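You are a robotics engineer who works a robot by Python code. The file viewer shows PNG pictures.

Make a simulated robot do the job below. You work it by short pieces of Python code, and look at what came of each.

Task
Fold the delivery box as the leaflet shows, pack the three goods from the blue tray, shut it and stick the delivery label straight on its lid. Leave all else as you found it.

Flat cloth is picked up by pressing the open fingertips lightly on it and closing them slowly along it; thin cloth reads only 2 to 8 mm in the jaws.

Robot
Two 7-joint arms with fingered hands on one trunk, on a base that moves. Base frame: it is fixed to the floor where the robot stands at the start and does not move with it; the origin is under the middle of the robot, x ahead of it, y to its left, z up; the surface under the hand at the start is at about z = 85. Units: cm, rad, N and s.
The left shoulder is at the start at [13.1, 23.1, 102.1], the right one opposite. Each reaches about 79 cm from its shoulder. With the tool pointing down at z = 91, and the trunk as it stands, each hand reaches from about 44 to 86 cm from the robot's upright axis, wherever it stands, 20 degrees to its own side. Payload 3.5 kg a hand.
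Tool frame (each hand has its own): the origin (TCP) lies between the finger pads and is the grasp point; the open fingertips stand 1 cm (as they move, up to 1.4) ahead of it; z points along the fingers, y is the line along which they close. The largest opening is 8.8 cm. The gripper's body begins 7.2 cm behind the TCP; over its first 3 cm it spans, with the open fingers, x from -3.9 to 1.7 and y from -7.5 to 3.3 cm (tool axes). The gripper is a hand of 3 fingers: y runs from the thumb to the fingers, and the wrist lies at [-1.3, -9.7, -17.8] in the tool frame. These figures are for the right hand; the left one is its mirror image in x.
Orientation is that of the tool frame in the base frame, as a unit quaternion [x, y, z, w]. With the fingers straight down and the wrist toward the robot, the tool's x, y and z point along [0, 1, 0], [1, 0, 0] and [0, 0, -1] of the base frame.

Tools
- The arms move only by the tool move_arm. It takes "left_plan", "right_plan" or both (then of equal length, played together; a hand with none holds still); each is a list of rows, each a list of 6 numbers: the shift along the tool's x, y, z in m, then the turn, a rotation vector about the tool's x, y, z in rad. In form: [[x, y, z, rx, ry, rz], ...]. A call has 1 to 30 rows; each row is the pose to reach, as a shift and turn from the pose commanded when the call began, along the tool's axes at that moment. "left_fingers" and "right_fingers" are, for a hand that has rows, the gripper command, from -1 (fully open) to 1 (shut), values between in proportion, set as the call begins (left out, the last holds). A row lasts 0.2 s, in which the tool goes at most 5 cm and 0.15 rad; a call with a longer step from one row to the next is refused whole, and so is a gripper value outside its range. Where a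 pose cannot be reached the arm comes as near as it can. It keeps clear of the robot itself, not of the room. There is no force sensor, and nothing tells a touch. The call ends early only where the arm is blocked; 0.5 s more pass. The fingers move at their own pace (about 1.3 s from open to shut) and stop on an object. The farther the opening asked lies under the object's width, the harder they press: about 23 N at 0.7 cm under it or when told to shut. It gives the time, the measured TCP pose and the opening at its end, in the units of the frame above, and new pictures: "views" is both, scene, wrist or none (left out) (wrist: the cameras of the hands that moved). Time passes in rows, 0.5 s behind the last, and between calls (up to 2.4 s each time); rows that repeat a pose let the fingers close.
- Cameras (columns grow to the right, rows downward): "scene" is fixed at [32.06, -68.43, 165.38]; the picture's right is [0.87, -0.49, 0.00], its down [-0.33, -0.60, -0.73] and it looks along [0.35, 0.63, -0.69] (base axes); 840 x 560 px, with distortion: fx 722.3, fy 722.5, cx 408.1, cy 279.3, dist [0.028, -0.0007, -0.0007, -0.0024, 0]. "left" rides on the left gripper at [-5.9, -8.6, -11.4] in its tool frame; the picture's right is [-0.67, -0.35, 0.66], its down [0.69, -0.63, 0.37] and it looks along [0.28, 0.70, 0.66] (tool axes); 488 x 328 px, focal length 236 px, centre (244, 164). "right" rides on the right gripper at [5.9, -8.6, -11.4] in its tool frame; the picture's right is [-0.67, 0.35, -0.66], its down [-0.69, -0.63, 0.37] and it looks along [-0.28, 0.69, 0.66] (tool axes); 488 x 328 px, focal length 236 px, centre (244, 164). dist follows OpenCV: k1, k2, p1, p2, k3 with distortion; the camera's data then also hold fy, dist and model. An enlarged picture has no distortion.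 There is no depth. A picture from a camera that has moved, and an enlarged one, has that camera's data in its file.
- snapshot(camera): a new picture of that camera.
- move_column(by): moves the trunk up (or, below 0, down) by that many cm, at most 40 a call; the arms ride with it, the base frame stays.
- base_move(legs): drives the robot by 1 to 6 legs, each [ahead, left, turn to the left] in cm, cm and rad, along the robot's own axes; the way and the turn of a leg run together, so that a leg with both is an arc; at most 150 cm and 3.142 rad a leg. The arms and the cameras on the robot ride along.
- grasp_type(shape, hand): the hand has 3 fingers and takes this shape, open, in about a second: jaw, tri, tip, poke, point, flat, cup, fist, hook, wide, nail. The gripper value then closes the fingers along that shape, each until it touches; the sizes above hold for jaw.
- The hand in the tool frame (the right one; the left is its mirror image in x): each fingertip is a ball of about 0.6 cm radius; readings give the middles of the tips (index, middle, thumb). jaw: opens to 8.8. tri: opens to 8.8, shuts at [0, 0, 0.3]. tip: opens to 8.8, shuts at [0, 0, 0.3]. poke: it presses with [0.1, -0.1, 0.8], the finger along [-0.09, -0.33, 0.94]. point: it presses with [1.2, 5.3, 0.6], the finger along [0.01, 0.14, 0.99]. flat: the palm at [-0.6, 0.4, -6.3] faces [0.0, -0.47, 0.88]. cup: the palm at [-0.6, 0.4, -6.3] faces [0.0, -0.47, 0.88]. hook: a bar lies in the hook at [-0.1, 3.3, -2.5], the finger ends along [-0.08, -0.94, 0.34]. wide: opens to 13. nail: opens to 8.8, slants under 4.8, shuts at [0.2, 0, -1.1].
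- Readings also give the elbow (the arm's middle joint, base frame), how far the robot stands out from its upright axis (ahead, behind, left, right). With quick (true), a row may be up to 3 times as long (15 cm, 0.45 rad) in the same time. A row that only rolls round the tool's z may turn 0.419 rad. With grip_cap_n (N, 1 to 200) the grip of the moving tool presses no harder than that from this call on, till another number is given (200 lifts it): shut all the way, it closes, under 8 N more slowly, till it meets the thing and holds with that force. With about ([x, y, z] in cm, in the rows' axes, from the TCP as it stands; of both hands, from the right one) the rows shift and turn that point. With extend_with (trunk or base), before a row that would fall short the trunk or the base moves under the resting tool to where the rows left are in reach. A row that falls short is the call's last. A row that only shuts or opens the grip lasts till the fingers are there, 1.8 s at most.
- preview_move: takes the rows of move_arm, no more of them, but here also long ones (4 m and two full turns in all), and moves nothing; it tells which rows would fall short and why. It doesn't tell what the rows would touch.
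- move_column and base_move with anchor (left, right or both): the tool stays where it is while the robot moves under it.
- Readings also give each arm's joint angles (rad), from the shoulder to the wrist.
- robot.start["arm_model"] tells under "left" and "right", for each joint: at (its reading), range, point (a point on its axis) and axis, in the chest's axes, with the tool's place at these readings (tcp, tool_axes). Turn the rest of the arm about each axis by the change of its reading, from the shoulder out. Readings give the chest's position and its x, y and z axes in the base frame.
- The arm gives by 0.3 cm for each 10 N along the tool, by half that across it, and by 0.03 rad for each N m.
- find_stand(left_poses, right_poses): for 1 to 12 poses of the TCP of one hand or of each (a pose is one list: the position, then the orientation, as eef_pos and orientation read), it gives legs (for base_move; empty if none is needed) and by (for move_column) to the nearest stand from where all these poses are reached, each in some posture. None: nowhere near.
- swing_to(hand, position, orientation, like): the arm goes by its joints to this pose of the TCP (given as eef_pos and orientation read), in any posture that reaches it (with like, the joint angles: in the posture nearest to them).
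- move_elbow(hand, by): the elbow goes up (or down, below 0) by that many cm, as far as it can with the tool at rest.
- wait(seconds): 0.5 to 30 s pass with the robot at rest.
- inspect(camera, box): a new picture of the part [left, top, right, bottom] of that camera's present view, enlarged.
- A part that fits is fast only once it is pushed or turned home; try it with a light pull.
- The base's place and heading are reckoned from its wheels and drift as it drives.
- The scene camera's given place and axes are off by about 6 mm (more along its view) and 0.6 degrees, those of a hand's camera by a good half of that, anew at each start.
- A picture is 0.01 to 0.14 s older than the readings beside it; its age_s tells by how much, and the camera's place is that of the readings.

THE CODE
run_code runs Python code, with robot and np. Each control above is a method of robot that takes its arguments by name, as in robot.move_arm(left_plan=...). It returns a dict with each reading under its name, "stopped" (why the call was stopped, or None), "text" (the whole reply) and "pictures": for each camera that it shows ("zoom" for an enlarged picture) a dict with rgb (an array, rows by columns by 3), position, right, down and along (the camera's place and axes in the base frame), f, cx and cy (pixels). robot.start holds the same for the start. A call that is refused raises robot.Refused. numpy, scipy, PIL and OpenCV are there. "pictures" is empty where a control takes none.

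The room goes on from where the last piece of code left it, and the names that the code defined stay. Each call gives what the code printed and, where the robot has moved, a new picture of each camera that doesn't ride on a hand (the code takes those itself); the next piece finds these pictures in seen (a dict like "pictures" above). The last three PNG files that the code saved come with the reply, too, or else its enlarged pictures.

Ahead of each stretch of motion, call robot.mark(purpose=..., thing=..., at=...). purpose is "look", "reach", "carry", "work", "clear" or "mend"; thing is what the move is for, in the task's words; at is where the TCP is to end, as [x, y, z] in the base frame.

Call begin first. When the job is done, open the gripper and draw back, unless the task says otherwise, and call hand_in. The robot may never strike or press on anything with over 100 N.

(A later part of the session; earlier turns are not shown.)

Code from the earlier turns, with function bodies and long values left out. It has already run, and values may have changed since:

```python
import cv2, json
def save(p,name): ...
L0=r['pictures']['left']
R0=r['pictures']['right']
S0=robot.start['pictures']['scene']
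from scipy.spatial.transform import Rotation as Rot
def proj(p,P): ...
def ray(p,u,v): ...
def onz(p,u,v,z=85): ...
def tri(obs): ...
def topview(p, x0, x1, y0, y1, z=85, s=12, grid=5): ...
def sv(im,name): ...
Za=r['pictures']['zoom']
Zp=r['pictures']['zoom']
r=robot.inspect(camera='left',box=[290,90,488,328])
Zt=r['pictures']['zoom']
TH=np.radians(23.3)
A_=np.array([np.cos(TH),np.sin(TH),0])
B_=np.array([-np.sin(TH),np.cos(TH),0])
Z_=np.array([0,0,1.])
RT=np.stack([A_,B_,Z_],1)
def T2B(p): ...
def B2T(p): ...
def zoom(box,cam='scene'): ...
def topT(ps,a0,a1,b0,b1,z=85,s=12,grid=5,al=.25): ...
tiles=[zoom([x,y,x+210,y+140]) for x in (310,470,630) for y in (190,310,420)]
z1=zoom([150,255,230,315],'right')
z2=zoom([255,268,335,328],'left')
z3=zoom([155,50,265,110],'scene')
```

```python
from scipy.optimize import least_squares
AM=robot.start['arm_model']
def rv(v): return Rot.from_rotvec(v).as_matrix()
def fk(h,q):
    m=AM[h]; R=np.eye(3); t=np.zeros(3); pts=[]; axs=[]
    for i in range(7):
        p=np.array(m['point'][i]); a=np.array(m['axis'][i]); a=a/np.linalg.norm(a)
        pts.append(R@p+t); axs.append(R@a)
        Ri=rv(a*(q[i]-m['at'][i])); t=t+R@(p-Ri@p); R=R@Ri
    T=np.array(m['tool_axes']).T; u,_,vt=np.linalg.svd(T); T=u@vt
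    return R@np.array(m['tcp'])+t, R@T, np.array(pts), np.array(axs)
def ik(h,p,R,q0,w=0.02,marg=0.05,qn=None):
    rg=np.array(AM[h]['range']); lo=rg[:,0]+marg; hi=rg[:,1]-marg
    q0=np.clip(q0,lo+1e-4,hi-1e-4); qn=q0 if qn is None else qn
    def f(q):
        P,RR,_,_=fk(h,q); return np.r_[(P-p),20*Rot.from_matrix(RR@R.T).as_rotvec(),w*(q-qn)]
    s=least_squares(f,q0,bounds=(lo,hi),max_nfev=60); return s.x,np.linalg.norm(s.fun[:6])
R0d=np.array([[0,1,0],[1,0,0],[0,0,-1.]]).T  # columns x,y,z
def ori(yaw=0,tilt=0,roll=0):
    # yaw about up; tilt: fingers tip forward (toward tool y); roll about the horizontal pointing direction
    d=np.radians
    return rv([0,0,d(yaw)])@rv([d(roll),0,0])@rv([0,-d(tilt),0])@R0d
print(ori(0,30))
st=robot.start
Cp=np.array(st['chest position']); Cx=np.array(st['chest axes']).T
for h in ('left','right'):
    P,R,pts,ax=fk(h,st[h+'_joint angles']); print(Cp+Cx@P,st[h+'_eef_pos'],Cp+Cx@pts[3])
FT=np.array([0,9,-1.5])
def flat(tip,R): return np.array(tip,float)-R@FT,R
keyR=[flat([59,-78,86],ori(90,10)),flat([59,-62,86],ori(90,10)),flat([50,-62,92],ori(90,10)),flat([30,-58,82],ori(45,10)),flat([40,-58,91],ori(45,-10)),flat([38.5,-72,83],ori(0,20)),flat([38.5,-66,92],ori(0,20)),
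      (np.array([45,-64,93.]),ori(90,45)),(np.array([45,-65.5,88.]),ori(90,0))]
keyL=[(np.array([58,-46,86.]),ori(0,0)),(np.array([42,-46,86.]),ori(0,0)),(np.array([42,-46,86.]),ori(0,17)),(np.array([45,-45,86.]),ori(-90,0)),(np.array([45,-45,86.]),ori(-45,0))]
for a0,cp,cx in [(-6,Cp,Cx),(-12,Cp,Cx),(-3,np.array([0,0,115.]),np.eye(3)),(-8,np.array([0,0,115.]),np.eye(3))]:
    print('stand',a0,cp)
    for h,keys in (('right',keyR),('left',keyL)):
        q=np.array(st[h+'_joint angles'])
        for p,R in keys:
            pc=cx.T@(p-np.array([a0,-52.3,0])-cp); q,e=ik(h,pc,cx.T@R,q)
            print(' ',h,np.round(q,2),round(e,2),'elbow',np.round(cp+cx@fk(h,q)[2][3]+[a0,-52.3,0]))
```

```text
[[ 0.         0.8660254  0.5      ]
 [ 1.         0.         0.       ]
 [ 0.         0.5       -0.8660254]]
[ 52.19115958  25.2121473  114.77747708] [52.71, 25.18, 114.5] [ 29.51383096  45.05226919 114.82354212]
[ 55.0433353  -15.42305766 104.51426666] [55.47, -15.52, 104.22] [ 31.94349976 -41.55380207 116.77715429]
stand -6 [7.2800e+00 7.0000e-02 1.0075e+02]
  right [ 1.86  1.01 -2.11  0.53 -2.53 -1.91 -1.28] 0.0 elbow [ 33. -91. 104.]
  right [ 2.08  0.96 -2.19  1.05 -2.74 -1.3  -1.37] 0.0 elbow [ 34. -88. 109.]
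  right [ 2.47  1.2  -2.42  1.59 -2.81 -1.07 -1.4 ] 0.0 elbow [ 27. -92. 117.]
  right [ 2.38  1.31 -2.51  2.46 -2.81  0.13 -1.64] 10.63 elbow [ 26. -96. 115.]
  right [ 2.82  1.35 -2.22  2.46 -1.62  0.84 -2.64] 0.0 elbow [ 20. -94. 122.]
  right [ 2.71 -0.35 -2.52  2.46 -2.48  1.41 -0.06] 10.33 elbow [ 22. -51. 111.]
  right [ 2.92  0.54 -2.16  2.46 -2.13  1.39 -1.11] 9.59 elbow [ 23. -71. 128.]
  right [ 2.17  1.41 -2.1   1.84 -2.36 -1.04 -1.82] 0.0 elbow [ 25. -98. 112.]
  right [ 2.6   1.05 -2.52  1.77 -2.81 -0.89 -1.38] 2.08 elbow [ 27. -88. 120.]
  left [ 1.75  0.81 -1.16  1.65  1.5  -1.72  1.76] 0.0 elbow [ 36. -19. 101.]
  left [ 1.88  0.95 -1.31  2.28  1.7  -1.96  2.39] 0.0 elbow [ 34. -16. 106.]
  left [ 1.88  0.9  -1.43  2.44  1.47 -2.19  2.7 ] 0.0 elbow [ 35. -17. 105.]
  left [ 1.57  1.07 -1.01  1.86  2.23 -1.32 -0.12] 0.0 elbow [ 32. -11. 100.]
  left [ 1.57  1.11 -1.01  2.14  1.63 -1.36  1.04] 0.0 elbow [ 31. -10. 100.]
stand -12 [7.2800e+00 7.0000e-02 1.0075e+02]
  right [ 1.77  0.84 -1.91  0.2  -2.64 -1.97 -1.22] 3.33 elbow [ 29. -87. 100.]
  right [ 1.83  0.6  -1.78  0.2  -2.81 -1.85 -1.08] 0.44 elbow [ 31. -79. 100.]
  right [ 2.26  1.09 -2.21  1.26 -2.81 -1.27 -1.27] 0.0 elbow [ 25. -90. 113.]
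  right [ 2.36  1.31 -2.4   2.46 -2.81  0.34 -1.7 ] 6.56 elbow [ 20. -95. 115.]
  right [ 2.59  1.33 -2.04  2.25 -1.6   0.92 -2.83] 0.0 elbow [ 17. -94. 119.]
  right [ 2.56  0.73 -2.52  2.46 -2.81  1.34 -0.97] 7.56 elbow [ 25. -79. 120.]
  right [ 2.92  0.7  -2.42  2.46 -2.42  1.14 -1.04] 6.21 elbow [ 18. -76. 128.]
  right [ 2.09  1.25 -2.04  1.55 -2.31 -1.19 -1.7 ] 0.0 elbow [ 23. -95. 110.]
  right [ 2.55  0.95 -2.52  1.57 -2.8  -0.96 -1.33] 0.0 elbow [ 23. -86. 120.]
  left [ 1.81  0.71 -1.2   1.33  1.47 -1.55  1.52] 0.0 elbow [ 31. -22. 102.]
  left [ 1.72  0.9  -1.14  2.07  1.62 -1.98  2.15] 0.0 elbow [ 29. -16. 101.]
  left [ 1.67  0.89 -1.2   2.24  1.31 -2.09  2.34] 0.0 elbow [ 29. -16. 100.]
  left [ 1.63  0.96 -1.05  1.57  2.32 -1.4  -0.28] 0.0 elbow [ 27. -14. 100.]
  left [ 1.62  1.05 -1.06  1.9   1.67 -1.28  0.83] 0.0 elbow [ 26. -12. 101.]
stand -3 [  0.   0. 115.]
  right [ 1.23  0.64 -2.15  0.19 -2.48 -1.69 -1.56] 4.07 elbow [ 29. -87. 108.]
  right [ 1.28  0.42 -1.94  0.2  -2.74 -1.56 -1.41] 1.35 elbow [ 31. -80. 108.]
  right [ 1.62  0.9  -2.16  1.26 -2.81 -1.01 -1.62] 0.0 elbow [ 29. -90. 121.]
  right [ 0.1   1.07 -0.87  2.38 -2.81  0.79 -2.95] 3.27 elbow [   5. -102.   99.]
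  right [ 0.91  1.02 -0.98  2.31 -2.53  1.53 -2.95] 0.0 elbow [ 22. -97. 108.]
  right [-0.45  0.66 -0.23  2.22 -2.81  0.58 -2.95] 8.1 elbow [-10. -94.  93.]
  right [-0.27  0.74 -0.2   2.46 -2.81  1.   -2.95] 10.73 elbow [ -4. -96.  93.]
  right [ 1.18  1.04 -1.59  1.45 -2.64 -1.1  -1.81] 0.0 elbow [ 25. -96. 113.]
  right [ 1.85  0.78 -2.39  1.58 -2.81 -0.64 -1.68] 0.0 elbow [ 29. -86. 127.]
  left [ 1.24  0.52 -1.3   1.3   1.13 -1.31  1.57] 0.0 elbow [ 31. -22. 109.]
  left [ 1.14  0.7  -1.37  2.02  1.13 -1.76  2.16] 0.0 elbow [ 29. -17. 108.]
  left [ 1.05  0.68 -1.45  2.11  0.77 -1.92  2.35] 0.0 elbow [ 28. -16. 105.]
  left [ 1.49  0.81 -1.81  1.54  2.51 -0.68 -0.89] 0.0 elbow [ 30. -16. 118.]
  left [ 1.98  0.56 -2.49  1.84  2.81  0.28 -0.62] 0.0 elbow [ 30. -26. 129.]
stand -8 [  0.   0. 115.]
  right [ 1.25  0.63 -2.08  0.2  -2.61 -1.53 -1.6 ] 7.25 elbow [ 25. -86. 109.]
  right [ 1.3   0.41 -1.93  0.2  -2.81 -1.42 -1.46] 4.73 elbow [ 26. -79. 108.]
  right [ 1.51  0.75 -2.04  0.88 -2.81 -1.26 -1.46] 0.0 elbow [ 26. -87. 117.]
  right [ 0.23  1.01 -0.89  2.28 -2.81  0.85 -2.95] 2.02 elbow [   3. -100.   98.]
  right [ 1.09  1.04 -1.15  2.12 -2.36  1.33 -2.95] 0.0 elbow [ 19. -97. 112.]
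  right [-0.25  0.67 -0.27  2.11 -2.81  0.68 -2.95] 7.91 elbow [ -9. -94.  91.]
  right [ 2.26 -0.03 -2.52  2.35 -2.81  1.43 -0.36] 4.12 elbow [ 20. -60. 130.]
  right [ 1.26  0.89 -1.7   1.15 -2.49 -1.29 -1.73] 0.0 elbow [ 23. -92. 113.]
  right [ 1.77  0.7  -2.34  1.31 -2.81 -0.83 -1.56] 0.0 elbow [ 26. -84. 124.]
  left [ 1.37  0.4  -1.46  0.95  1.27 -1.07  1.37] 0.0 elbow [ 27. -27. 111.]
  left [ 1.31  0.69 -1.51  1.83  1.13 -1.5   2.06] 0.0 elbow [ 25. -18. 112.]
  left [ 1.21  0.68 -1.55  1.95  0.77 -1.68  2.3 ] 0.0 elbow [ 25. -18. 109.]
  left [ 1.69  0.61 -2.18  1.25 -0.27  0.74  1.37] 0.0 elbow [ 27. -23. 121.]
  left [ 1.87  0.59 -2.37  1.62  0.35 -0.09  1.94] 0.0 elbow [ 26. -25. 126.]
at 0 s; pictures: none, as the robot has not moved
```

```python
def rodv(a,t):
    K=np.array([[0,-a[2],a[1]],[a[2],0,-a[0]],[-a[1],a[0],0]])
    return np.eye(3)+np.sin(t)[:,None,None]*K+(1-np.cos(t))[:,None,None]*(K@K)
MD={}
for h in AM:
    m=AM[h]; T=np.array(m['tool_axes']).T; u,_,vt=np.linalg.svd(T)
    ax=np.array(m['axis']); ax/=np.linalg.norm(ax,axis=1)[:,None]
    MD[h]=dict(p=np.array(m['point']),a=ax,at=np.array(m['at']),tcp=np.array(m['tcp']),T=u@vt,rg=np.array(m['range']))
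def fkv(h,Q):
    m=MD[h]; n=len(Q); R=np.tile(np.eye(3),(n,1,1)); t=np.zeros((n,3)); pts=[];axs=[]
    for i in range(7):
        pts.append(R@m['p'][i]+t); axs.append(R@m['a'][i])
        Ri=rodv(m['a'][i],Q[:,i]-m['at'][i]); t=t+np.einsum('nij,nj->ni',R,m['p'][i]-Ri@m['p'][i]); R=R@Ri
    return R@m['tcp']+t,R@m['T'],np.stack(pts,1),np.stack(axs,1)
def ikv(h,p,R,Q,it=60,marg=0.03,center=0.0):
    m=MD[h]; lo=m['rg'][:,0]+marg; hi=m['rg'][:,1]-marg; Q=np.clip(Q,lo,hi); mid=(lo+hi)/2; hw=(hi-lo)/2
    for k in range(it):
        P,RR,pts,ax=fkv(h,Q)
        e=np.c_[p-P,20*Rot.from_matrix(R@RR.transpose(0,2,1)).as_rotvec()]
        J=np.concatenate([np.cross(ax,P[:,None]-pts),20*ax],2).transpose(0,2,1)
        g=np.einsum('nij,ni->nj',J,e); fr=~(((Q<=lo+1e-6)&(g<0))|((Q>=hi-1e-6)&(g>0))); J=J*fr[:,None,:]
        Ji=J.transpose(0,2,1)@np.linalg.inv(J@J.transpose(0,2,1)+0.5*np.eye(6))
        d=np.einsum('nij,nj->ni',Ji,e)
        if center and k<it-6:
            z=-center*((Q-mid)/hw)**5; d+=z-np.einsum('nij,nj->ni',Ji@J,z)
        d*=np.minimum(1,0.4/(np.abs(d).max(1)+1e-9))[:,None]; Q=np.clip(Q+d,lo,hi)
    P,RR,pts,ax=fkv(h,Q); e=np.c_[p-P,20*Rot.from_matrix(R@RR.transpose(0,2,1)).as_rotvec()]
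    return Q,np.linalg.norm(e,axis=1),pts
rng=np.random.default_rng(0)
def sols(h,p,R,org,cp=Cp,cx=Cx,n=60):
    m=MD[h]; Q=rng.uniform(m['rg'][:,0],m['rg'][:,1],(n,7)); Q[:,0]=rng.uniform(0.5,2.8,n); Q[:,2]=rng.uniform(-2.3,0,n)
    Q,e,pts=ikv(h,cx.T@(np.array(p)-org-cp),cx.T@R,Q,center=0.3)
    mg=np.minimum(Q-m['rg'][:,0],m['rg'][:,1]-Q).min(1); el=pts[:,3]@cx.T+cp+org
    out={}
    for s in (1,-1):
        ok=(e<0.1)&(np.sign(Q[:,5])==s)&(el[:,2]>93)
        if ok.any():
            i=np.where(ok)[0][np.argmax(mg[ok])]; out[s]=(mg[i],Q[i],el[i])
    return out
import time; t0=time.time()
org=np.array([-8,-52.3,0])
for h,sg in (('right',1),('left',-1)):
  for p in ([45,-52.3-12*sg,88],):
    for yaw in (-90,-45,0,30,60,90,120):
        for tilt in (0,40):
            o=sols(h,p,ori(yaw*sg,tilt),org)
            print(h,yaw,tilt,' | '.join('%+d m%.2f %s el%s'%(s,v[0],np.round(v[1],1),np.round(v[2])) for s,v in o.items()))
print(time.time()-t0)
```

```text
right -90 0 +1 m0.55 [ 2.4  0.7 -2.   1.7 -1.9  2.1 -1.1] el[ 31. -78. 117.] | -1 m0.18 [ 2.3  0.7 -1.8  1.7  2.7 -2.4 -2.6] el[ 33. -80. 114.]
right -90 40 +1 m0.10 [ 2.5  0.1 -2.5  1.3 -2.   2.5 -1.5] el[ 29. -61. 114.]
right -45 0 +1 m0.51 [ 2.4  0.9 -1.9  2.  -2.2  1.8 -1.4] el[ 30. -83. 118.] | -1 m0.15 [ 2.5  0.9 -2.   2.   2.1 -1.8  2.9] el[ 29. -83. 119.]
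right -45 40 +1 m0.24 [ 2.7  0.3 -2.3  2.  -2.4  2.  -1. ] el[ 27. -65. 121.] | -1 m0.39 [ 2.5  0.5 -2.1  2.   2.2 -2.4 -2.6] el[ 31. -71. 117.]
right 0 0 +1 m0.32 [ 2.3  1.2 -1.8  2.2 -2.4  1.4 -1.9] el[ 27. -92. 115.] | -1 m0.32 [ 1.9  1.2 -1.3  2.2  1.6 -1.7  2. ] el[ 29. -94. 107.]
right 0 40 +1 m0.03 [ 2.5  0.8 -2.4  2.5  2.8  1.9 -1.2] el[ 29. -81. 119.] | -1 m0.03 [ 2.6  0.7 -2.5  2.5  0.9 -1.9 -3. ] el[ 28. -78. 121.]
right 30 0 +1 m0.35 [ 2.1  1.3 -1.7  2.2 -2.1  1.  -2.5] el[ 25. -95. 112.] | -1 m0.37 [ 1.3  1.  -0.6  2.1  1.7 -1.8  1.3] el[ 28. -95.  94.]
right 30 40 +1 m0.07 [-0.7  2.5  0.7  2.3  2.5  1.  -1. ] el[ 21. -94. 115.] | -1 m0.16 [-0.9  2.4  1.   2.3 -0.  -0.9  2.5] el[ 21. -97. 112.]
right 60 0 +1 m0.31 [ 1.2  1.  -0.5  2.  -2.2  1.7  2.7] el[ 27. -95.  93.] | -1 m0.53 [ 1.3  1.  -0.6  2.   1.9 -1.6  0.5] el[ 27. -96.  94.]
right 60 40 +1 m0.35 [ 1.3  1.5 -1.1  2.2 -0.4  0.1  1.8] el[  19. -103.  101.] | -1 m0.37 [ 0.8  1.3 -0.5  2.1  1.8 -0.4 -0.2] el[  17. -102.   93.]
right 90 0 +1 m0.74 [ 1.5  1.1 -0.8  1.8 -1.7  1.5  2.1] el[ 28. -95.  99.] | -1 m0.56 [ 1.4  1.  -0.6  1.8  2.3 -1.7 -0.1] el[ 29. -94.  95.]
right 90 40 +1 m0.78 [ 1.1  1.2 -0.7  1.7 -0.8  1.1  1.6] el[ 23. -99.  94.] | -1 m0.39 [ 2.   1.3 -2.   1.7 -2.5 -1.  -1.8] el[ 25. -97. 109.]
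right 120 0 +1 m0.97 [ 1.7  1.1 -1.2  1.5 -1.4  1.7  1.4] el[ 30. -92. 103.] | -1 m0.18 [ 1.5  0.9 -0.8  1.5  2.7 -2.  -0.5] el[ 31. -91.  98.]
right 120 40 +1 m1.06 [ 1.6  1.1 -1.4  1.3 -0.7  1.8  0.8] el[ 30. -93. 101.] | -1 m0.48 [ 1.9  1.  -1.9  1.3 -2.4 -1.8 -1.4] el[ 31. -90. 106.]
left -90 0 +1 m0.55 [ 2.4  0.7 -2.   1.6 -1.9  2.1 -1.1] el[ 31. -27. 117.] | -1 m0.18 [ 2.3  0.7 -1.8  1.7  2.7 -2.4 -2.6] el[ 33. -25. 114.]
left -90 40 +1 m0.10 [ 2.5  0.1 -2.5  1.3 -2.   2.5 -1.5] el[ 29. -44. 114.]
left -45 0 +1 m0.52 [ 2.4  0.9 -1.9  2.  -2.2  1.8 -1.4] el[ 30. -21. 118.] | -1 m0.15 [ 2.5  0.9 -2.   2.   2.1 -1.8  2.9] el[ 29. -22. 119.]
left -45 40 +1 m0.24 [ 2.7  0.3 -2.3  2.  -2.4  2.  -1. ] el[ 27. -39. 121.] | -1 m0.39 [ 2.5  0.5 -2.1  2.   2.2 -2.4 -2.6] el[ 31. -34. 117.]
left 0 0 +1 m0.32 [ 2.2  1.2 -1.7  2.2 -2.4  1.4 -1.9] el[ 27. -13. 114.] | -1 m0.32 [ 1.9  1.2 -1.3  2.2  1.6 -1.7  2. ] el[ 29. -11. 107.]
left 0 40 +1 m0.03 [ 2.5  0.8 -2.4  2.5  2.8  1.9 -1.2] el[ 29. -23. 119.] | -1 m0.04 [ 2.7  0.6 -2.5  2.5  0.9 -1.8 -2.9] el[ 28. -29. 122.]
left 30 0 +1 m0.35 [ 2.2  1.3 -1.7  2.2 -2.1  1.  -2.4] el[ 25.  -9. 112.] | -1 m0.37 [ 1.4  1.1 -0.8  2.1  1.7 -1.6  1.3] el[27. -8. 99.]
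left 30 40 +1 m0.06 [-0.7  2.5  0.7  2.3  2.5  1.  -1. ] el[ 21. -10. 115.] | -1 m0.15 [-0.9  2.4  1.   2.3 -0.  -0.9  2.5] el[ 21.  -8. 112.]
left 60 0 +1 m0.31 [ 1.3  1.  -0.5  2.  -2.2  1.7  2.7] el[ 27. -10.  93.] | -1 m0.53 [ 1.3  1.1 -0.6  2.   1.9 -1.6  0.5] el[27. -9. 95.]
left 60 40 +1 m0.35 [ 1.3  1.5 -1.1  2.2 -0.4  0.1  1.8] el[ 19.  -2. 101.] | -1 m0.37 [ 0.9  1.3 -0.5  2.1  1.8 -0.4 -0.2] el[18. -2. 94.]
left 90 0 +1 m0.74 [ 1.5  1.1 -0.9  1.8 -1.6  1.5  2.1] el[ 28.  -9. 100.] | -1 m0.56 [ 1.4  1.  -0.6  1.8  2.3 -1.7 -0. ] el[ 29. -11.  95.]
left 90 40 +1 m0.78 [ 1.2  1.2 -0.8  1.7 -0.7  1.   1.5] el[23. -5. 96.] | -1 m0.39 [ 2.   1.3 -2.   1.7 -2.5 -1.  -1.8] el[ 25.  -8. 109.]
left 120 0 +1 m0.97 [ 1.7  1.1 -1.1  1.5 -1.4  1.7  1.4] el[ 31. -13. 103.] | -1 m0.19 [ 1.5  0.9 -0.8  1.5  2.7 -2.  -0.5] el[ 31. -14.  98.]
left 120 40 +1 m1.06 [ 1.6  1.  -1.3  1.3 -0.7  1.8  0.9] el[ 30. -12. 100.] | -1 m0.48 [ 2.   1.  -1.9  1.3 -2.4 -1.8 -1.4] el[ 31. -14. 106.]
6.053249359130859
at 0 s; pictures: none, as the robot has not moved
```

```python
zr=zoom([330,40,488,328],'right'); save(zr,'a.png')
sv(topT(R0,20,130,-160,-50,z=85,s=8,grid=10),'b.png')
sv(topT([S0,L0,Zt],35,105,-35,45,z=85.5,s=12,grid=5),'c.png')
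for uv in [(466,67),(403,130),(440,160),(360,110),(366,275)]:
    print(uv,[np.round(B2T(onz(R0,*uv,z))) for z in (85,100,110)])
```

```text
(466, 67) [array([-226.,  285.,   85.]), array([-95., 131., 100.]), array([ -8.,  28., 110.])]
(403, 130) [array([ 164., -208.,   85.]), array([ 103., -119.,  100.]), array([ 62., -60., 110.])]
(440, 160) [array([ 201., -347.,   85.]), array([ 121., -190.,  100.]), array([ 68., -85., 110.])]
(360, 110) [array([ 128., -125.,   85.]), array([ 85., -77., 100.]), array([ 55., -45., 110.])]
(366, 275) [array([ 49., -96.,  85.]), array([ 44., -62., 100.]), array([ 41., -40., 110.])]
at 0 s; pictures: a.png, b.png, c.png
```

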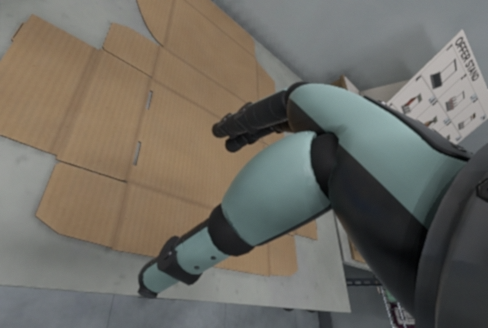

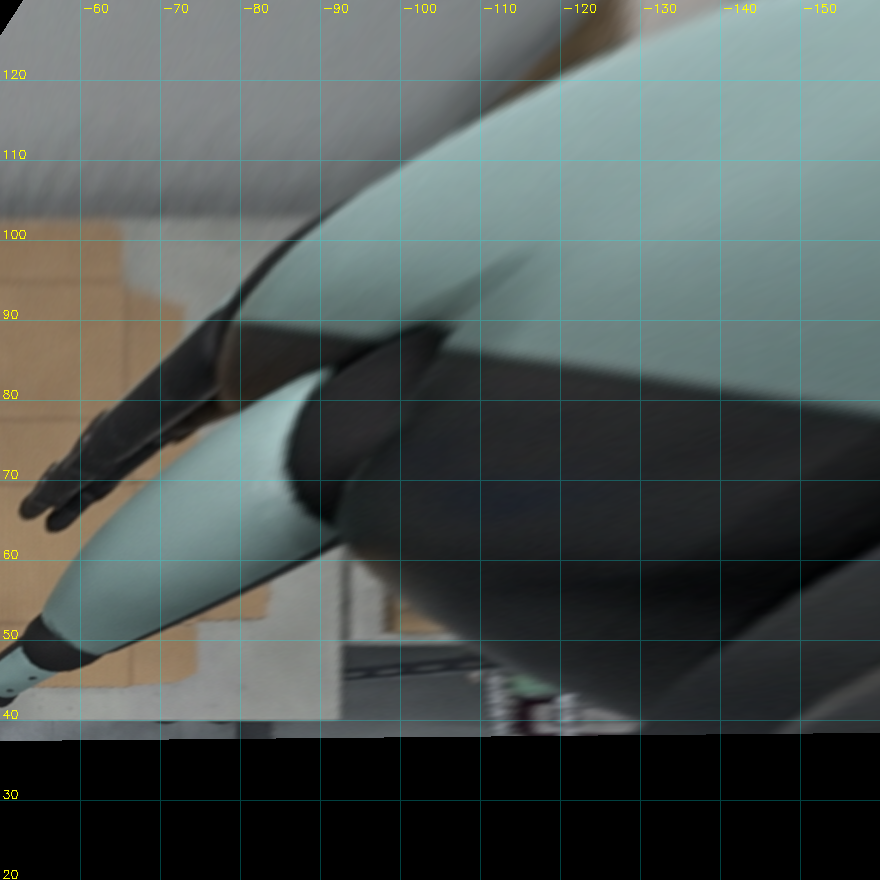

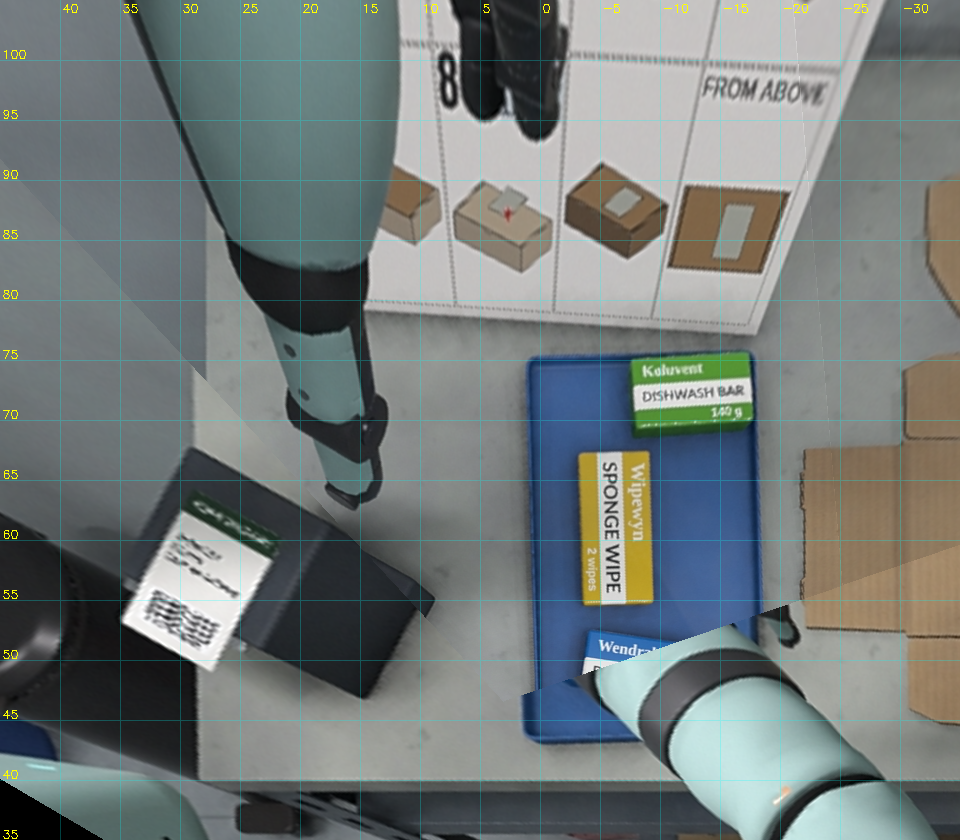

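```python
ST=dict(robot.start)
def upd(r):
    global ST
    for k,v in r.items():
        if k not in('pictures','text'): ST[k]=v
    return r
def leg_to(xy,hd):
    x,y,h=ST['robot x, y, heading']; w=hd-h
    d=rv([0,0,-h])[:2,:2]@(np.array(xy[:2])-[x,y])
    V=np.eye(2) if abs(w)<1e-6 else np.array([[np.sin(w),-(1-np.cos(w))],[1-np.cos(w),np.sin(w)]])/w
    v=np.linalg.solve(V,d); return [float(v[0]),float(v[1]),float(w)]
lg=leg_to(T2B([-8,-52.3,0]),TH); print(lg)
robot.mark(purpose='reach',thing='delivery box blank',at=list(T2B([58,-46,90])))
r=upd(robot.base_move(legs=[lg])); print(r['text'])
R1=robot.snapshot(camera='right')['pictures']['right']; L1=robot.snapshot(camera='left')['pictures']['left']
sv(np.hstack([L1['rgb'],R1['rgb']]),'a.png')
sv(topT(R1,38,108,-105,-25,z=85.2,s=12),'b.png')
sv(topT(L1,38,108,-45,35,z=85.2,s=12),'c.png')
```

```text
[2.5335935383809884, -53.18092264801508, 0.4066617157146788]
t: 3.2
left_eef_pos: [51.85, -5.97, 114.59]
left_orientation: [0.552, 0.834, -0.001, 0.0]
left_width: 8.77
left_shape: jaw
left_fingertips: [[-0.46, 4.86, 0.2], [0.92, 5.02, 0.28], [0.04, -5.07, 0.12]]
left_joint angles: [2.194, 1.421, -0.941, 1.728, 2.402, -2.244, 1.634]
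left_elbow: [23.08, 3.02, 115.24]
right_eef_pos: [70.31, -42.36, 104.26]
right_orientation: [0.553, 0.833, -0.001, 0.001]
right_width: 8.75
right_shape: jaw
right_fingertips: [[0.46, 4.95, 0.26], [-0.87, 5.0, 0.25], [-0.04, -4.99, 0.1]]
right_joint angles: [2.346, 1.29, -1.422, 1.915, -2.131, 1.737, -2.513]
right_elbow: [58.73, -75.9, 116.84]
trunk travel left (down, up): [-10.0, 35.5]
robot x, y, heading: [13.46, -49.91, 0.397]
stands out: [61.9, 24.2, 52.3, 48.0]
chest position: [19.82, -46.85, 100.95]
chest axes: [[0.8701, 0.3681, -0.3278], [-0.3901, 0.9208, -0.0015], [0.3013, 0.1291, 0.9447]]
at 3 s; pictures: scene, a.png, b.png, c.png
```

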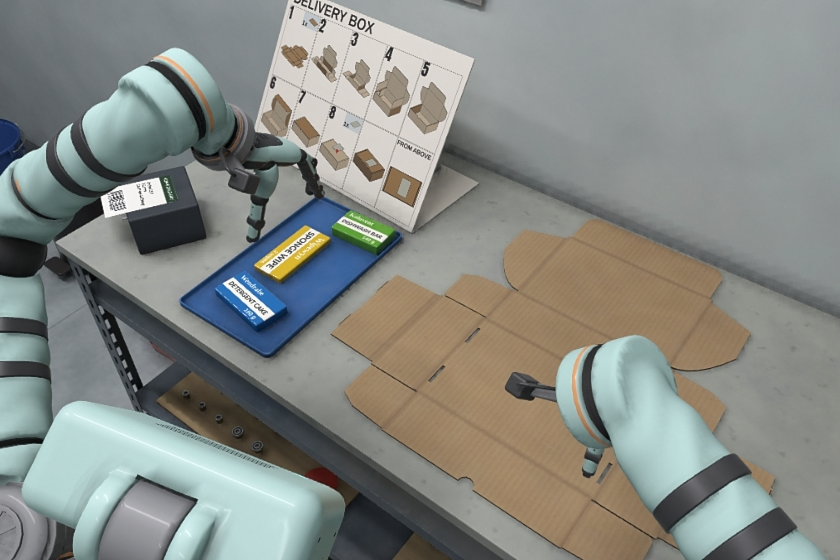

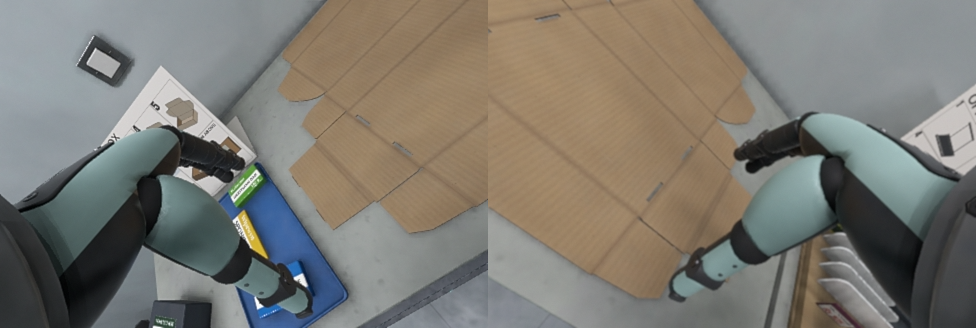

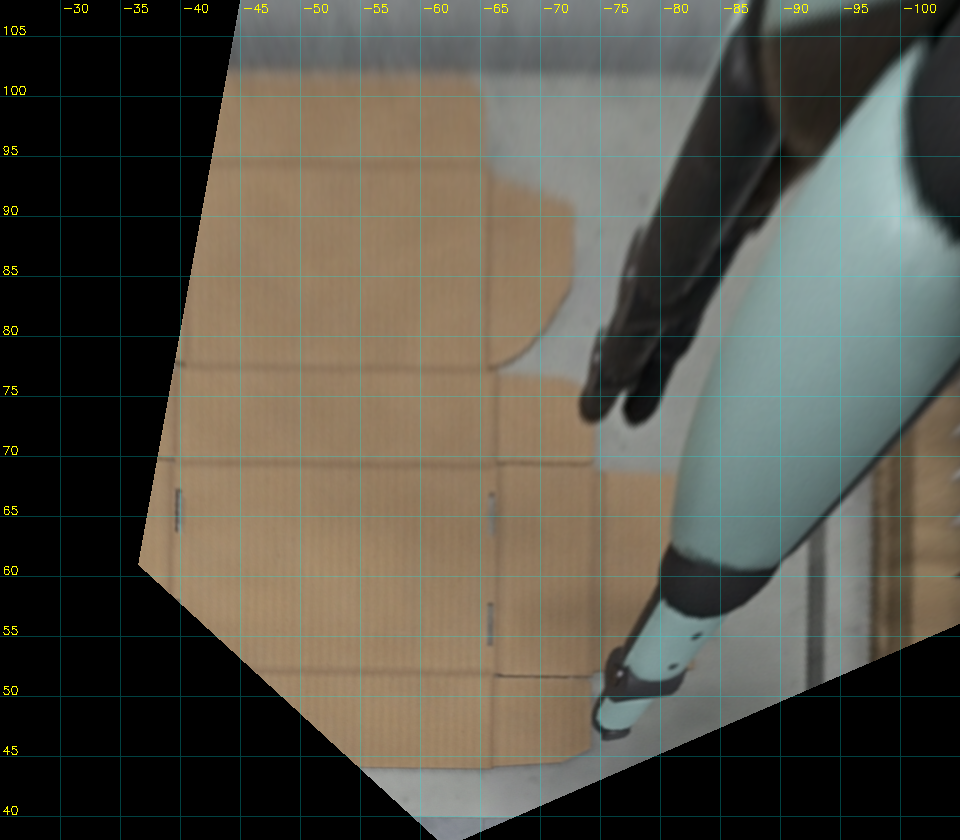

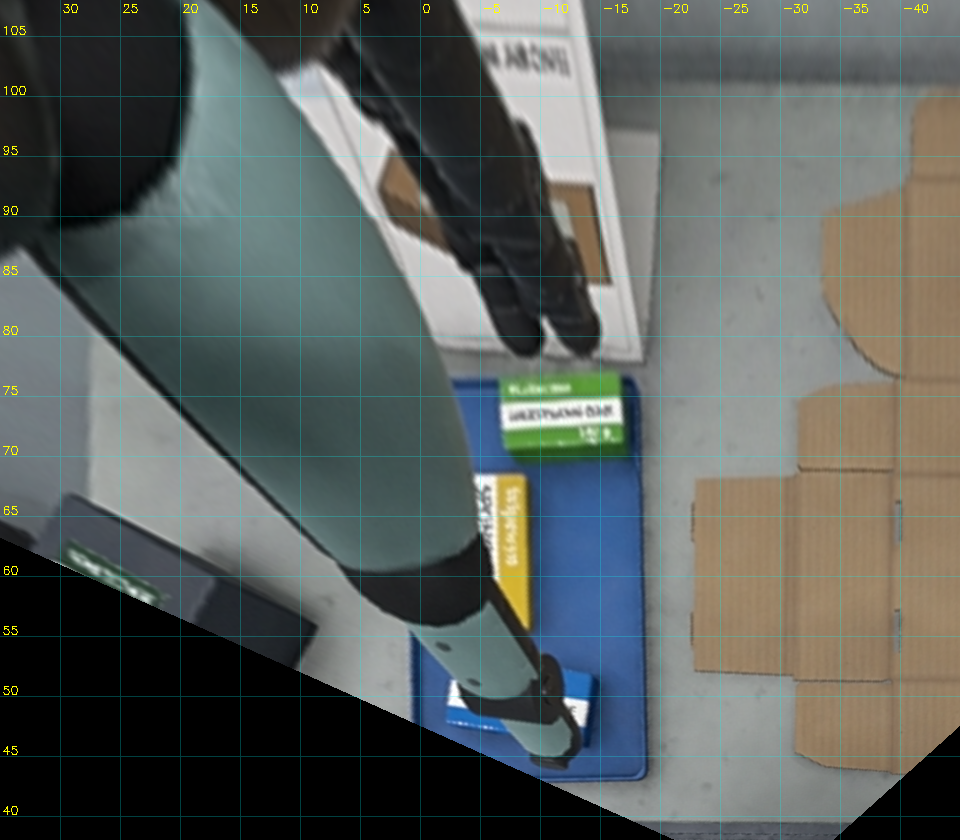

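```python
S1=seen['scene']
def gtiles(cam,nx=3,ny=3):
    w,h=(488,328); tw,th=w/nx*1.15,h/ny*1.15
    return [zoom([x,y,x+tw,y+th],cam) for x in np.linspace(0,w-tw,nx) for y in np.linspace(0,h-th,ny)]
R1t=gtiles('right'); L1t=gtiles('left')
s=20; ext=(38,108,-90,-15)
ref=topT(tiles,*ext,z=85.2,s=s,grid=0)
feats=[(65.7,-38.9),(56.5,-38.9),(65.6,-65),(56.4,-65),(52.2,-38.4),(52.2,-65.5),(69.8,-38.4),(69.8,-65.5),(77.6,-38.9),(77.6,-64.9),(52.3,-30.3),(70,-30.3),(52.3,-73.6),(69.8,-73.6),
 (52.9,-21.9),(44.4,-38.6),(44.4,-65.4),(44.8,-52),(45.6,-31.5),(76.4,-31.3),(76.4,-72.5),(91.6,-32.1),(91.5,-71.4),(85,-32.2),(85,-71.4),(94.6,-39.3),(94.6,-64.3),(69,-82)]
def gm(im,sg):
    g=cv2.GaussianBlur(im.astype(np.float32),(0,0),sg); 
    return np.dstack([g[...,0]-g[...,2],g.mean(2)*0.7])
def hp(x): return x-cv2.GaussianBlur(x,(0,0),14)
def match(ps,sg=2.0):
    im=topT(ps,*ext,z=85.2,s=s,grid=0); A=hp(gm(ref,sg)); B=hp(gm(im,1.2)); out=[]
    for k,(a,b) in enumerate(feats):
        r=int((ext[1]-a)*s); c=int((ext[3]-b)*s); hw=46; sr=36
        if r-hw-sr<0 or (im[r-hw-10:r+hw+10,c-hw-10:c+hw+10].sum(2)==0).any(): continue
        res=cv2.matchTemplate(B[r-hw-sr:r+hw+sr,c-hw-sr:c+hw+sr],A[r-hw:r+hw,c-hw:c+hw],cv2.TM_CCOEFF_NORMED)
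        _,mx,_,loc=cv2.minMaxLoc(res)
        if mx>0.72: out.append((k,a-(loc[1]-sr)/s,b-(loc[0]-sr)/s,mx))
    return out
MT={}
for n,ps,sg in (('R0',R0,3.5),('L0',L0,3.5),('R1',R1t,1.6),('L1',L1t,1.6)):
    MT[n]=match(ps,sg); print(n,[(k,round(a-feats[k][0],2),round(b-feats[k][1],2)) for k,a,b,m in MT[n]])
zl=zoom([230,170,340,250]); save(zl,'a.png'); 
zr=zoom([300,200,440,328],'right'); save(zr,'b.png')
for n in ('left','right'):
    R=Rot.from_quat(ST[n+'_orientation']).as_matrix()
    print(n,proj(zl,np.array(ST[n+'_eef_pos'])+np.array(ST[n+'_fingertips'])@R.T))
```

```text
R0 [(0, -0.35, -0.85), (1, -0.35, -0.8), (4, -0.35, -0.75), (6, -0.4, -0.9), (8, -0.45, -0.9), (10, -0.35, -0.75), (11, -0.45, -0.9), (15, -0.35, -0.75), (18, -0.35, -0.75), (19, -0.5, -0.95), (23, -0.55, -1.0), (25, -0.45, -1.0)]
L0 [(6, -1.35, -0.2), (8, -1.5, -0.2), (11, -1.35, -0.25), (19, -1.55, -0.3), (21, -1.8, -0.4), (25, -1.8, -0.25)]
R1 [(2, -0.45, -1.0), (3, -0.45, -0.85), (5, -0.45, -0.75), (7, -0.45, -1.05), (9, -0.45, -1.2), (13, -0.5, -1.05), (22, -0.5, -1.35), (24, -0.45, -1.3), (26, -0.5, -1.45), (27, -0.5, 0.7)]
L1 [(0, -1.15, -0.95), (1, -1.0, -0.85), (4, -0.95, -0.75), (6, -1.15, -1.0), (8, -1.3, -1.05), (10, -0.9, -0.8), (11, -1.1, -1.1), (18, -0.85, -0.75), (19, -1.2, -1.2), (21, -1.5, -1.4), (23, -1.45, -1.3), (25, -1.55, -1.35)]
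left [[701.32868616 187.74667116]
 [647.20454347 156.29286919]
 [238.98769232 477.68572115]]
right [[2877.68970281 1665.35526613]
 [2963.53346267 1708.31552707]
 [2592.86052494 2146.05120813]]
at 3 s; pictures: a.png, b.png
```

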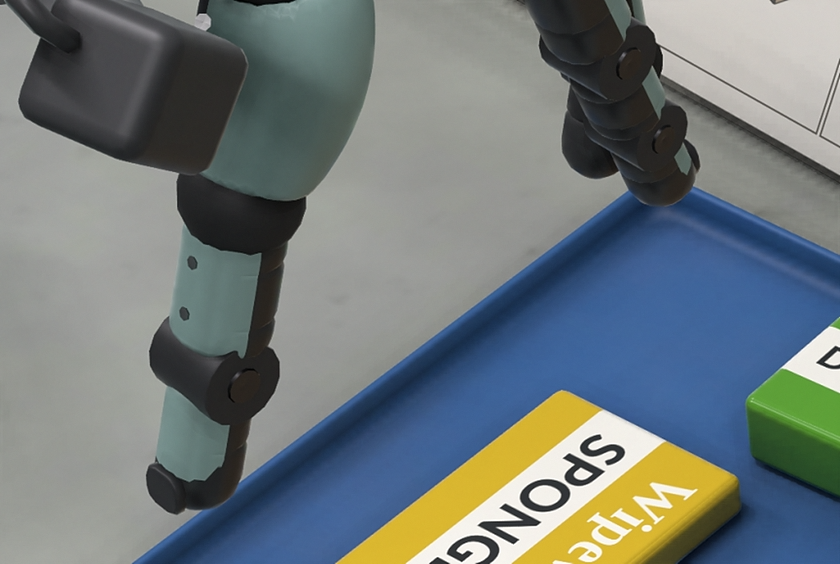

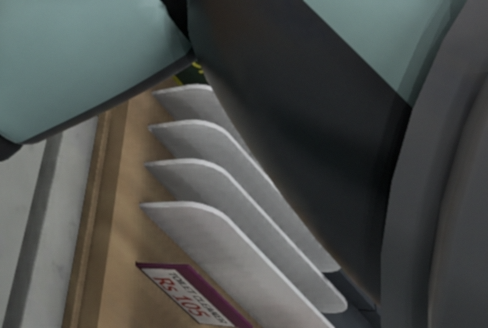

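```python
def tipsB(st,h): 
    R=Rot.from_quat(st[h+'_orientation']).as_matrix(); return np.array(st[h+'_eef_pos'])+np.array(st[h+'_fingertips'])@R.T
def circ(p,P,r=0.6,col=(255,0,0),im=None):
    im=p['rgb'].copy() if im is None else im
    for q in np.atleast_2d(P):
        uv=proj(p,q); d=np.linalg.norm(q-p['position']); cv2.circle(im,(int(uv[0]),int(uv[1])),max(1,int(p['f']*r/d)),col,1)
    return im
ims=[]
ZF={}
for h,cam in (('left',L1),('right',R1)):
    T=tipsB(ST,h)
    for nm,c in (('f',T[:2].mean(0)),('t',T[2])):
        u,v=proj(cam,c); u=np.clip(u,41,447); v=np.clip(v,28,300); z=zoom([u-40,v-27,u+40,v+27],h); ZF[h+nm]=z
        ims.append(circ(z,T)); print(h,nm,np.round(proj(z,T)))
sv(np.vstack([np.hstack(ims[:2]),np.hstack(ims[2:])]),'a.png')
```

```text
left f [[283. 136.]
 [215. 202.]
 [622. 908.]]
left t [[ -94. -605.]
 [-162. -539.]
 [ 245.  167.]]
right f [[ 210.  134.]
 [ 279.  201.]
 [-132.  912.]]
right t [[ 587. -614.]
 [ 655. -546.]
 [ 245.  164.]]
at 3 s; pictures: a.png
```

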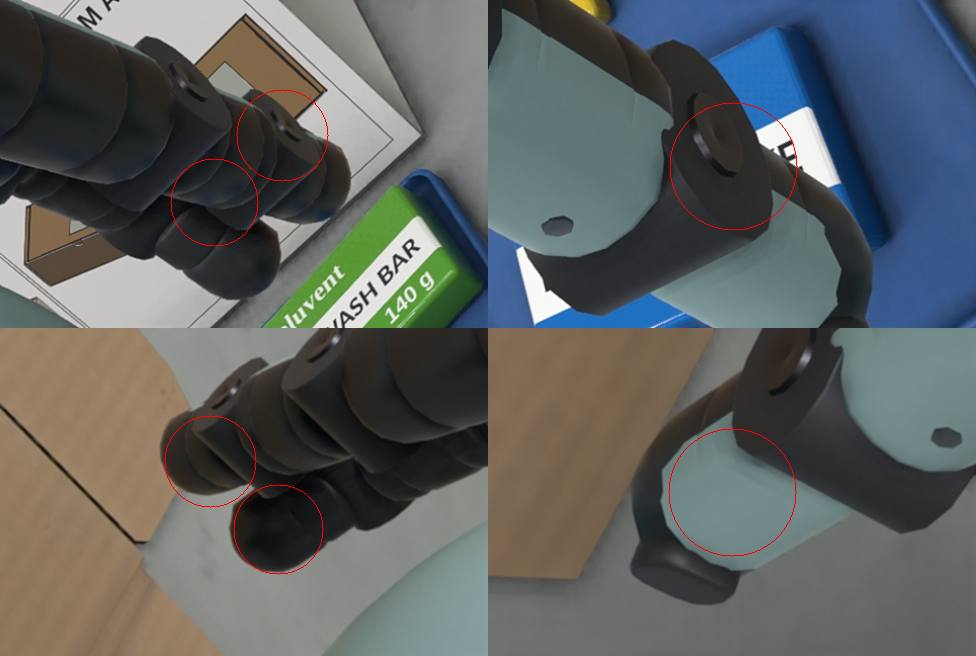

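```python
def corr(p,x):
    M=np.stack([p['right'],p['down'],p['along']],1); u,_,vt=np.linalg.svd(M); M=u@vt
    q=dict(p); q['position']=p['position']+M@x[:3]; M2=M@rv(x[3:6]); q['right'],q['down'],q['along']=M2.T; return q
# observations stored as (camera name, picture, uv, kind, data, sigma_px, moved)
OBS=[]
nf=len(feats)
for k,(a,b) in enumerate(feats): OBS.append(('scene',S0,proj(S0,T2B([a,b,85.2])),'f',k,0.4,0))
for n,cam,p,mv,sg in (('R0','right',R0,0,0.5),('L0','left',L0,0,0.5),('R1','right',R1,1,0.4),('L1','left',L1,1,0.4)):
    for k,a,b,m in MT[n]:
        if k==27: continue
        OBS.append((cam,p,proj(p,T2B([a,b,85.2])),'f',k,sg,mv))
TL=tipsB(ST,'left'); TR=tipsB(ST,'right'); TL0=tipsB(robot.start,'left'); TR0=tipsB(robot.start,'right')
for cam,p,uv,P,sg,mv in [('left',ZF['leftf'],(305,178),TL[0],5,1),('left',ZF['leftf'],(234,254),TL[1],5,1),('left',ZF['leftt'],(317,275),TL[2],12,1),
  ('right',ZF['rightf'],(206,121),TR[0],5,1),('right',ZF['rightf'],(275,200),TR[1],5,1),('right',ZF['rightt'],(212,180),TR[2],10,1),
  ('scene',zl,(662,170),TL[0],8,1),('scene',zl,(596,143),TL[1],8,1),('scene',zl,(203,475),TL[2],8,1),
  ('scene',z3,(138,402),TL0[2],8,0),('scene',z3,(673,282),TL0[0],8,0),('scene',Za,(48,55),TR0[2],8,0)]:
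    OBS.append((cam,p,np.array(uv,float),'p',P,sg,mv))
piv=np.array([13.46,-49.91,0])
def ba(x):
    C={'scene':x[0:6],'left':x[6:12],'right':x[12:18]}; dr=x[18:21]; z=x[21]; F=x[22:].reshape(-1,2); res=[]
    Rd=rv([0,0,dr[2]])
    for cam,p,uv,kind,d,sg,mv in OBS:
        q=corr(p,C[cam])
        if kind=='f':
            P=T2B([*F[d],z])
            if mv: P=Rd.T@(P-piv-[dr[0],dr[1],0])+piv
        else:
            P=d
            if cam=='scene' and mv: P=Rd@(P-piv)+piv+[dr[0],dr[1],0]
        res+=list((proj(q,P)-uv)/sg)
    res+=list(x[0:6]/[.6,.6,.9,.01,.01,.01])+list(x[6:12]/[.4,.4,.5,.007,.007,.007])+list(x[12:18]/[.4,.4,.5,.007,.007,.007])+list(dr/[.5,.5,.008])+[(z-85.2)/.5]
    return np.array(res)
x0=np.r_[np.zeros(21),85.2,np.array(feats).ravel()]
sol=least_squares(ba,x0,loss='soft_l1',x_scale=np.r_[([1]*3+[.02]*3)*3,1,1,.02,1,np.ones(2*nf)]); X=sol.x
cov=np.linalg.inv(sol.jac.T@sol.jac); sd=np.sqrt(np.diag(cov))
np.set_printoptions(precision=3,suppress=True,linewidth=160)
print(X[:22]); print(sd[:22]); print(np.sqrt(np.mean(sol.fun**2)))
Rd=rv([0,0,X[20]])
F=np.array([B2T(Rd.T@(T2B([*f,X[21]])-piv-[X[18],X[19],0])+piv) for f in X[22:].reshape(-1,2)])
print(np.c_[np.array(feats),F[:,:2]-np.array(feats)][[0,1,2,3,4,5,6,7,15,16,25,26]])
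```

```text
[ 0.229 -0.15  -0.244 -0.008  0.003  0.    -0.348 -0.528  0.528  0.003  0.002 -0.003  0.123  0.054  0.229  0.    -0.003 -0.001  0.106 -0.651  0.012 85.167]
[0.358 0.307 0.306 0.003 0.004 0.002 0.086 0.088 0.128 0.003 0.004 0.003 0.081 0.092 0.126 0.004 0.004 0.003 0.108 0.178 0.002 0.185]
0.423337494259913
[[ 65.7   -38.9    -0.134  -1.154]
 [ 56.5   -38.9    -0.063  -1.022]
 [ 65.6   -65.     -0.402  -1.071]
 [ 56.4   -65.     -0.363  -0.94 ]
 [ 52.2   -38.4    -0.029  -0.933]
 [ 52.2   -65.5    -0.35   -0.865]
 [ 69.8   -38.4    -0.166  -1.225]
 [ 69.8   -65.5    -0.426  -1.123]
 [ 44.4   -38.6    -0.012  -0.833]
 [ 44.4   -65.4    -0.311  -0.753]
 [ 94.6   -39.3    -0.401  -1.603]
 [ 94.6   -64.3    -0.603  -1.483]]
at 3 s; pictures: none, as the robot has not moved
```

```python
CC={'scene':X[0:6].copy(),'left':X[6:12].copy(),'right':X[12:18].copy()}
Ft=np.array([T2B([*f,X[21]]) for f in X[22:].reshape(-1,2)])
d=(Ft[4]-Ft[5])+(Ft[6]-Ft[7])+(Ft[15]-Ft[16]); THW=np.arctan2(-d[0],d[1]); print('heading',np.degrees(THW))
RW=rv([0,0,THW]).T                      # true base -> work
OD=dict(R=RW@Rd,t=RW@(piv+[X[18],X[19],0]-Rd@piv))   # odometry -> work
def O2W(P): return np.asarray(P,float)@OD['R'].T+OD['t']
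def W2O(P): return (np.asarray(P,float)-OD['t'])@OD['R']
def Wp(p,cam,od=None):
    q=corr(p,CC[cam]); od=od or OD; R,t=(RW,np.zeros(3)) if cam=='scene' else (od['R'],od['t'])
    q['position']=R@q['position']+t
    for k in ('right','down','along'): q[k]=R@q[k]
    return q
OD0=dict(R=RW,t=np.zeros(3))
RT=np.eye(3)      # topT now works in the work frame
def snap(cam): return Wp(robot.snapshot(camera=cam)['pictures'][cam],cam)
def zm(box,cam='scene'): return Wp(zoom(box,cam),cam)
def pose(h): return O2W(ST[h+'_eef_pos']), OD['R']@Rot.from_quat(ST[h+'_orientation']).as_matrix()
def tips(h):
    p,R=pose(h); return p+np.array(ST[h+'_fingertips'])@R.T
def mark(purpose,thing,at): robot.mark(purpose=purpose,thing=thing,at=[float(v) for v in W2O(at)])
tW=[Wp(t,'scene') for t in tiles]
sv(topT(tW,38,108,-85,-15,z=85.17,s=16),'a.png')
for k,f in enumerate(Ft): print(k,np.round(RW@f,2)[:2],end='; ')
print()
ZT=zm([170,185,410,365]); save(ZT,'b.png')
zrW=Wp(zr,'right')
for uv in [(141,205),(205,205),(146,165),(148,127),(152,92),(137,265),(345,305)]: print(uv,[np.round(onz(zrW,*uv,z),1)[:2] for z in (85.5,88,91,94)])
print(zrW['position'])
```

```text
heading 23.341456133710313
0 [ 65.24 -39.89]; 1 [ 56.11 -39.86]; 2 [ 65.16 -65.91]; 3 [ 56.   -65.88]; 4 [ 51.84 -39.32]; 5 [ 51.81 -66.35]; 6 [ 69.31 -39.42]; 7 [ 69.34 -66.42]; 8 [ 77.03 -39.94]; 9 [ 77.09 -65.86]; 10 [ 51.93 -31.25]; 11 [ 69.49 -31.36]; 12 [ 51.94 -74.45]; 13 [ 69.37 -74.5 ]; 14 [ 52.49 -22.93]; 15 [ 44.06 -39.5 ]; 16 [ 44.05 -66.23]; 17 [ 44.45 -52.84]; 18 [ 45.25 -32.45]; 19 [ 75.81 -32.41]; 20 [ 75.93 -73.42]; 21 [ 90.85 -33.29]; 22 [ 90.92 -72.36]; 23 [ 84.32 -33.35]; 24 [ 84.47 -72.35]; 25 [ 93.88 -40.43]; 26 [ 93.95 -65.31]; 27 [ 68.59 -82.9 ]; 
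(141, 205) [array([  64.8, -103.8]), array([  62.7, -100.3]), array([ 60.2, -96. ]), array([ 57.6, -91.7])]
(205, 205) [array([  70.2, -113.3]), array([  67.6, -108.9]), array([  64.5, -103.7]), array([ 61.5, -98.5])]
(146, 165) [array([  68.4, -103.9]), array([  66. , -100.4]), array([ 63.1, -96.1]), array([ 60.2, -91.8])]
(148, 127) [array([  71.9, -103.6]), array([  69.2, -100.1]), array([ 66. , -95.8]), array([ 62.7, -91.6])]
(152, 92) [array([  75.7, -103.7]), array([  72.7, -100.1]), array([ 69.1, -95.9]), array([ 65.4, -91.6])]
(137, 265) [array([  60.2, -104.1]), array([  58.5, -100.6]), array([ 56.4, -96.2]), array([ 54.3, -91.9])]
(345, 305) [array([  75.1, -142.1]), array([  72.1, -135.3]), array([  68.5, -127.2]), array([  64.9, -119.1])]
[ 39.443 -61.164 115.449]
at 3 s; pictures: a.png, b.png
```

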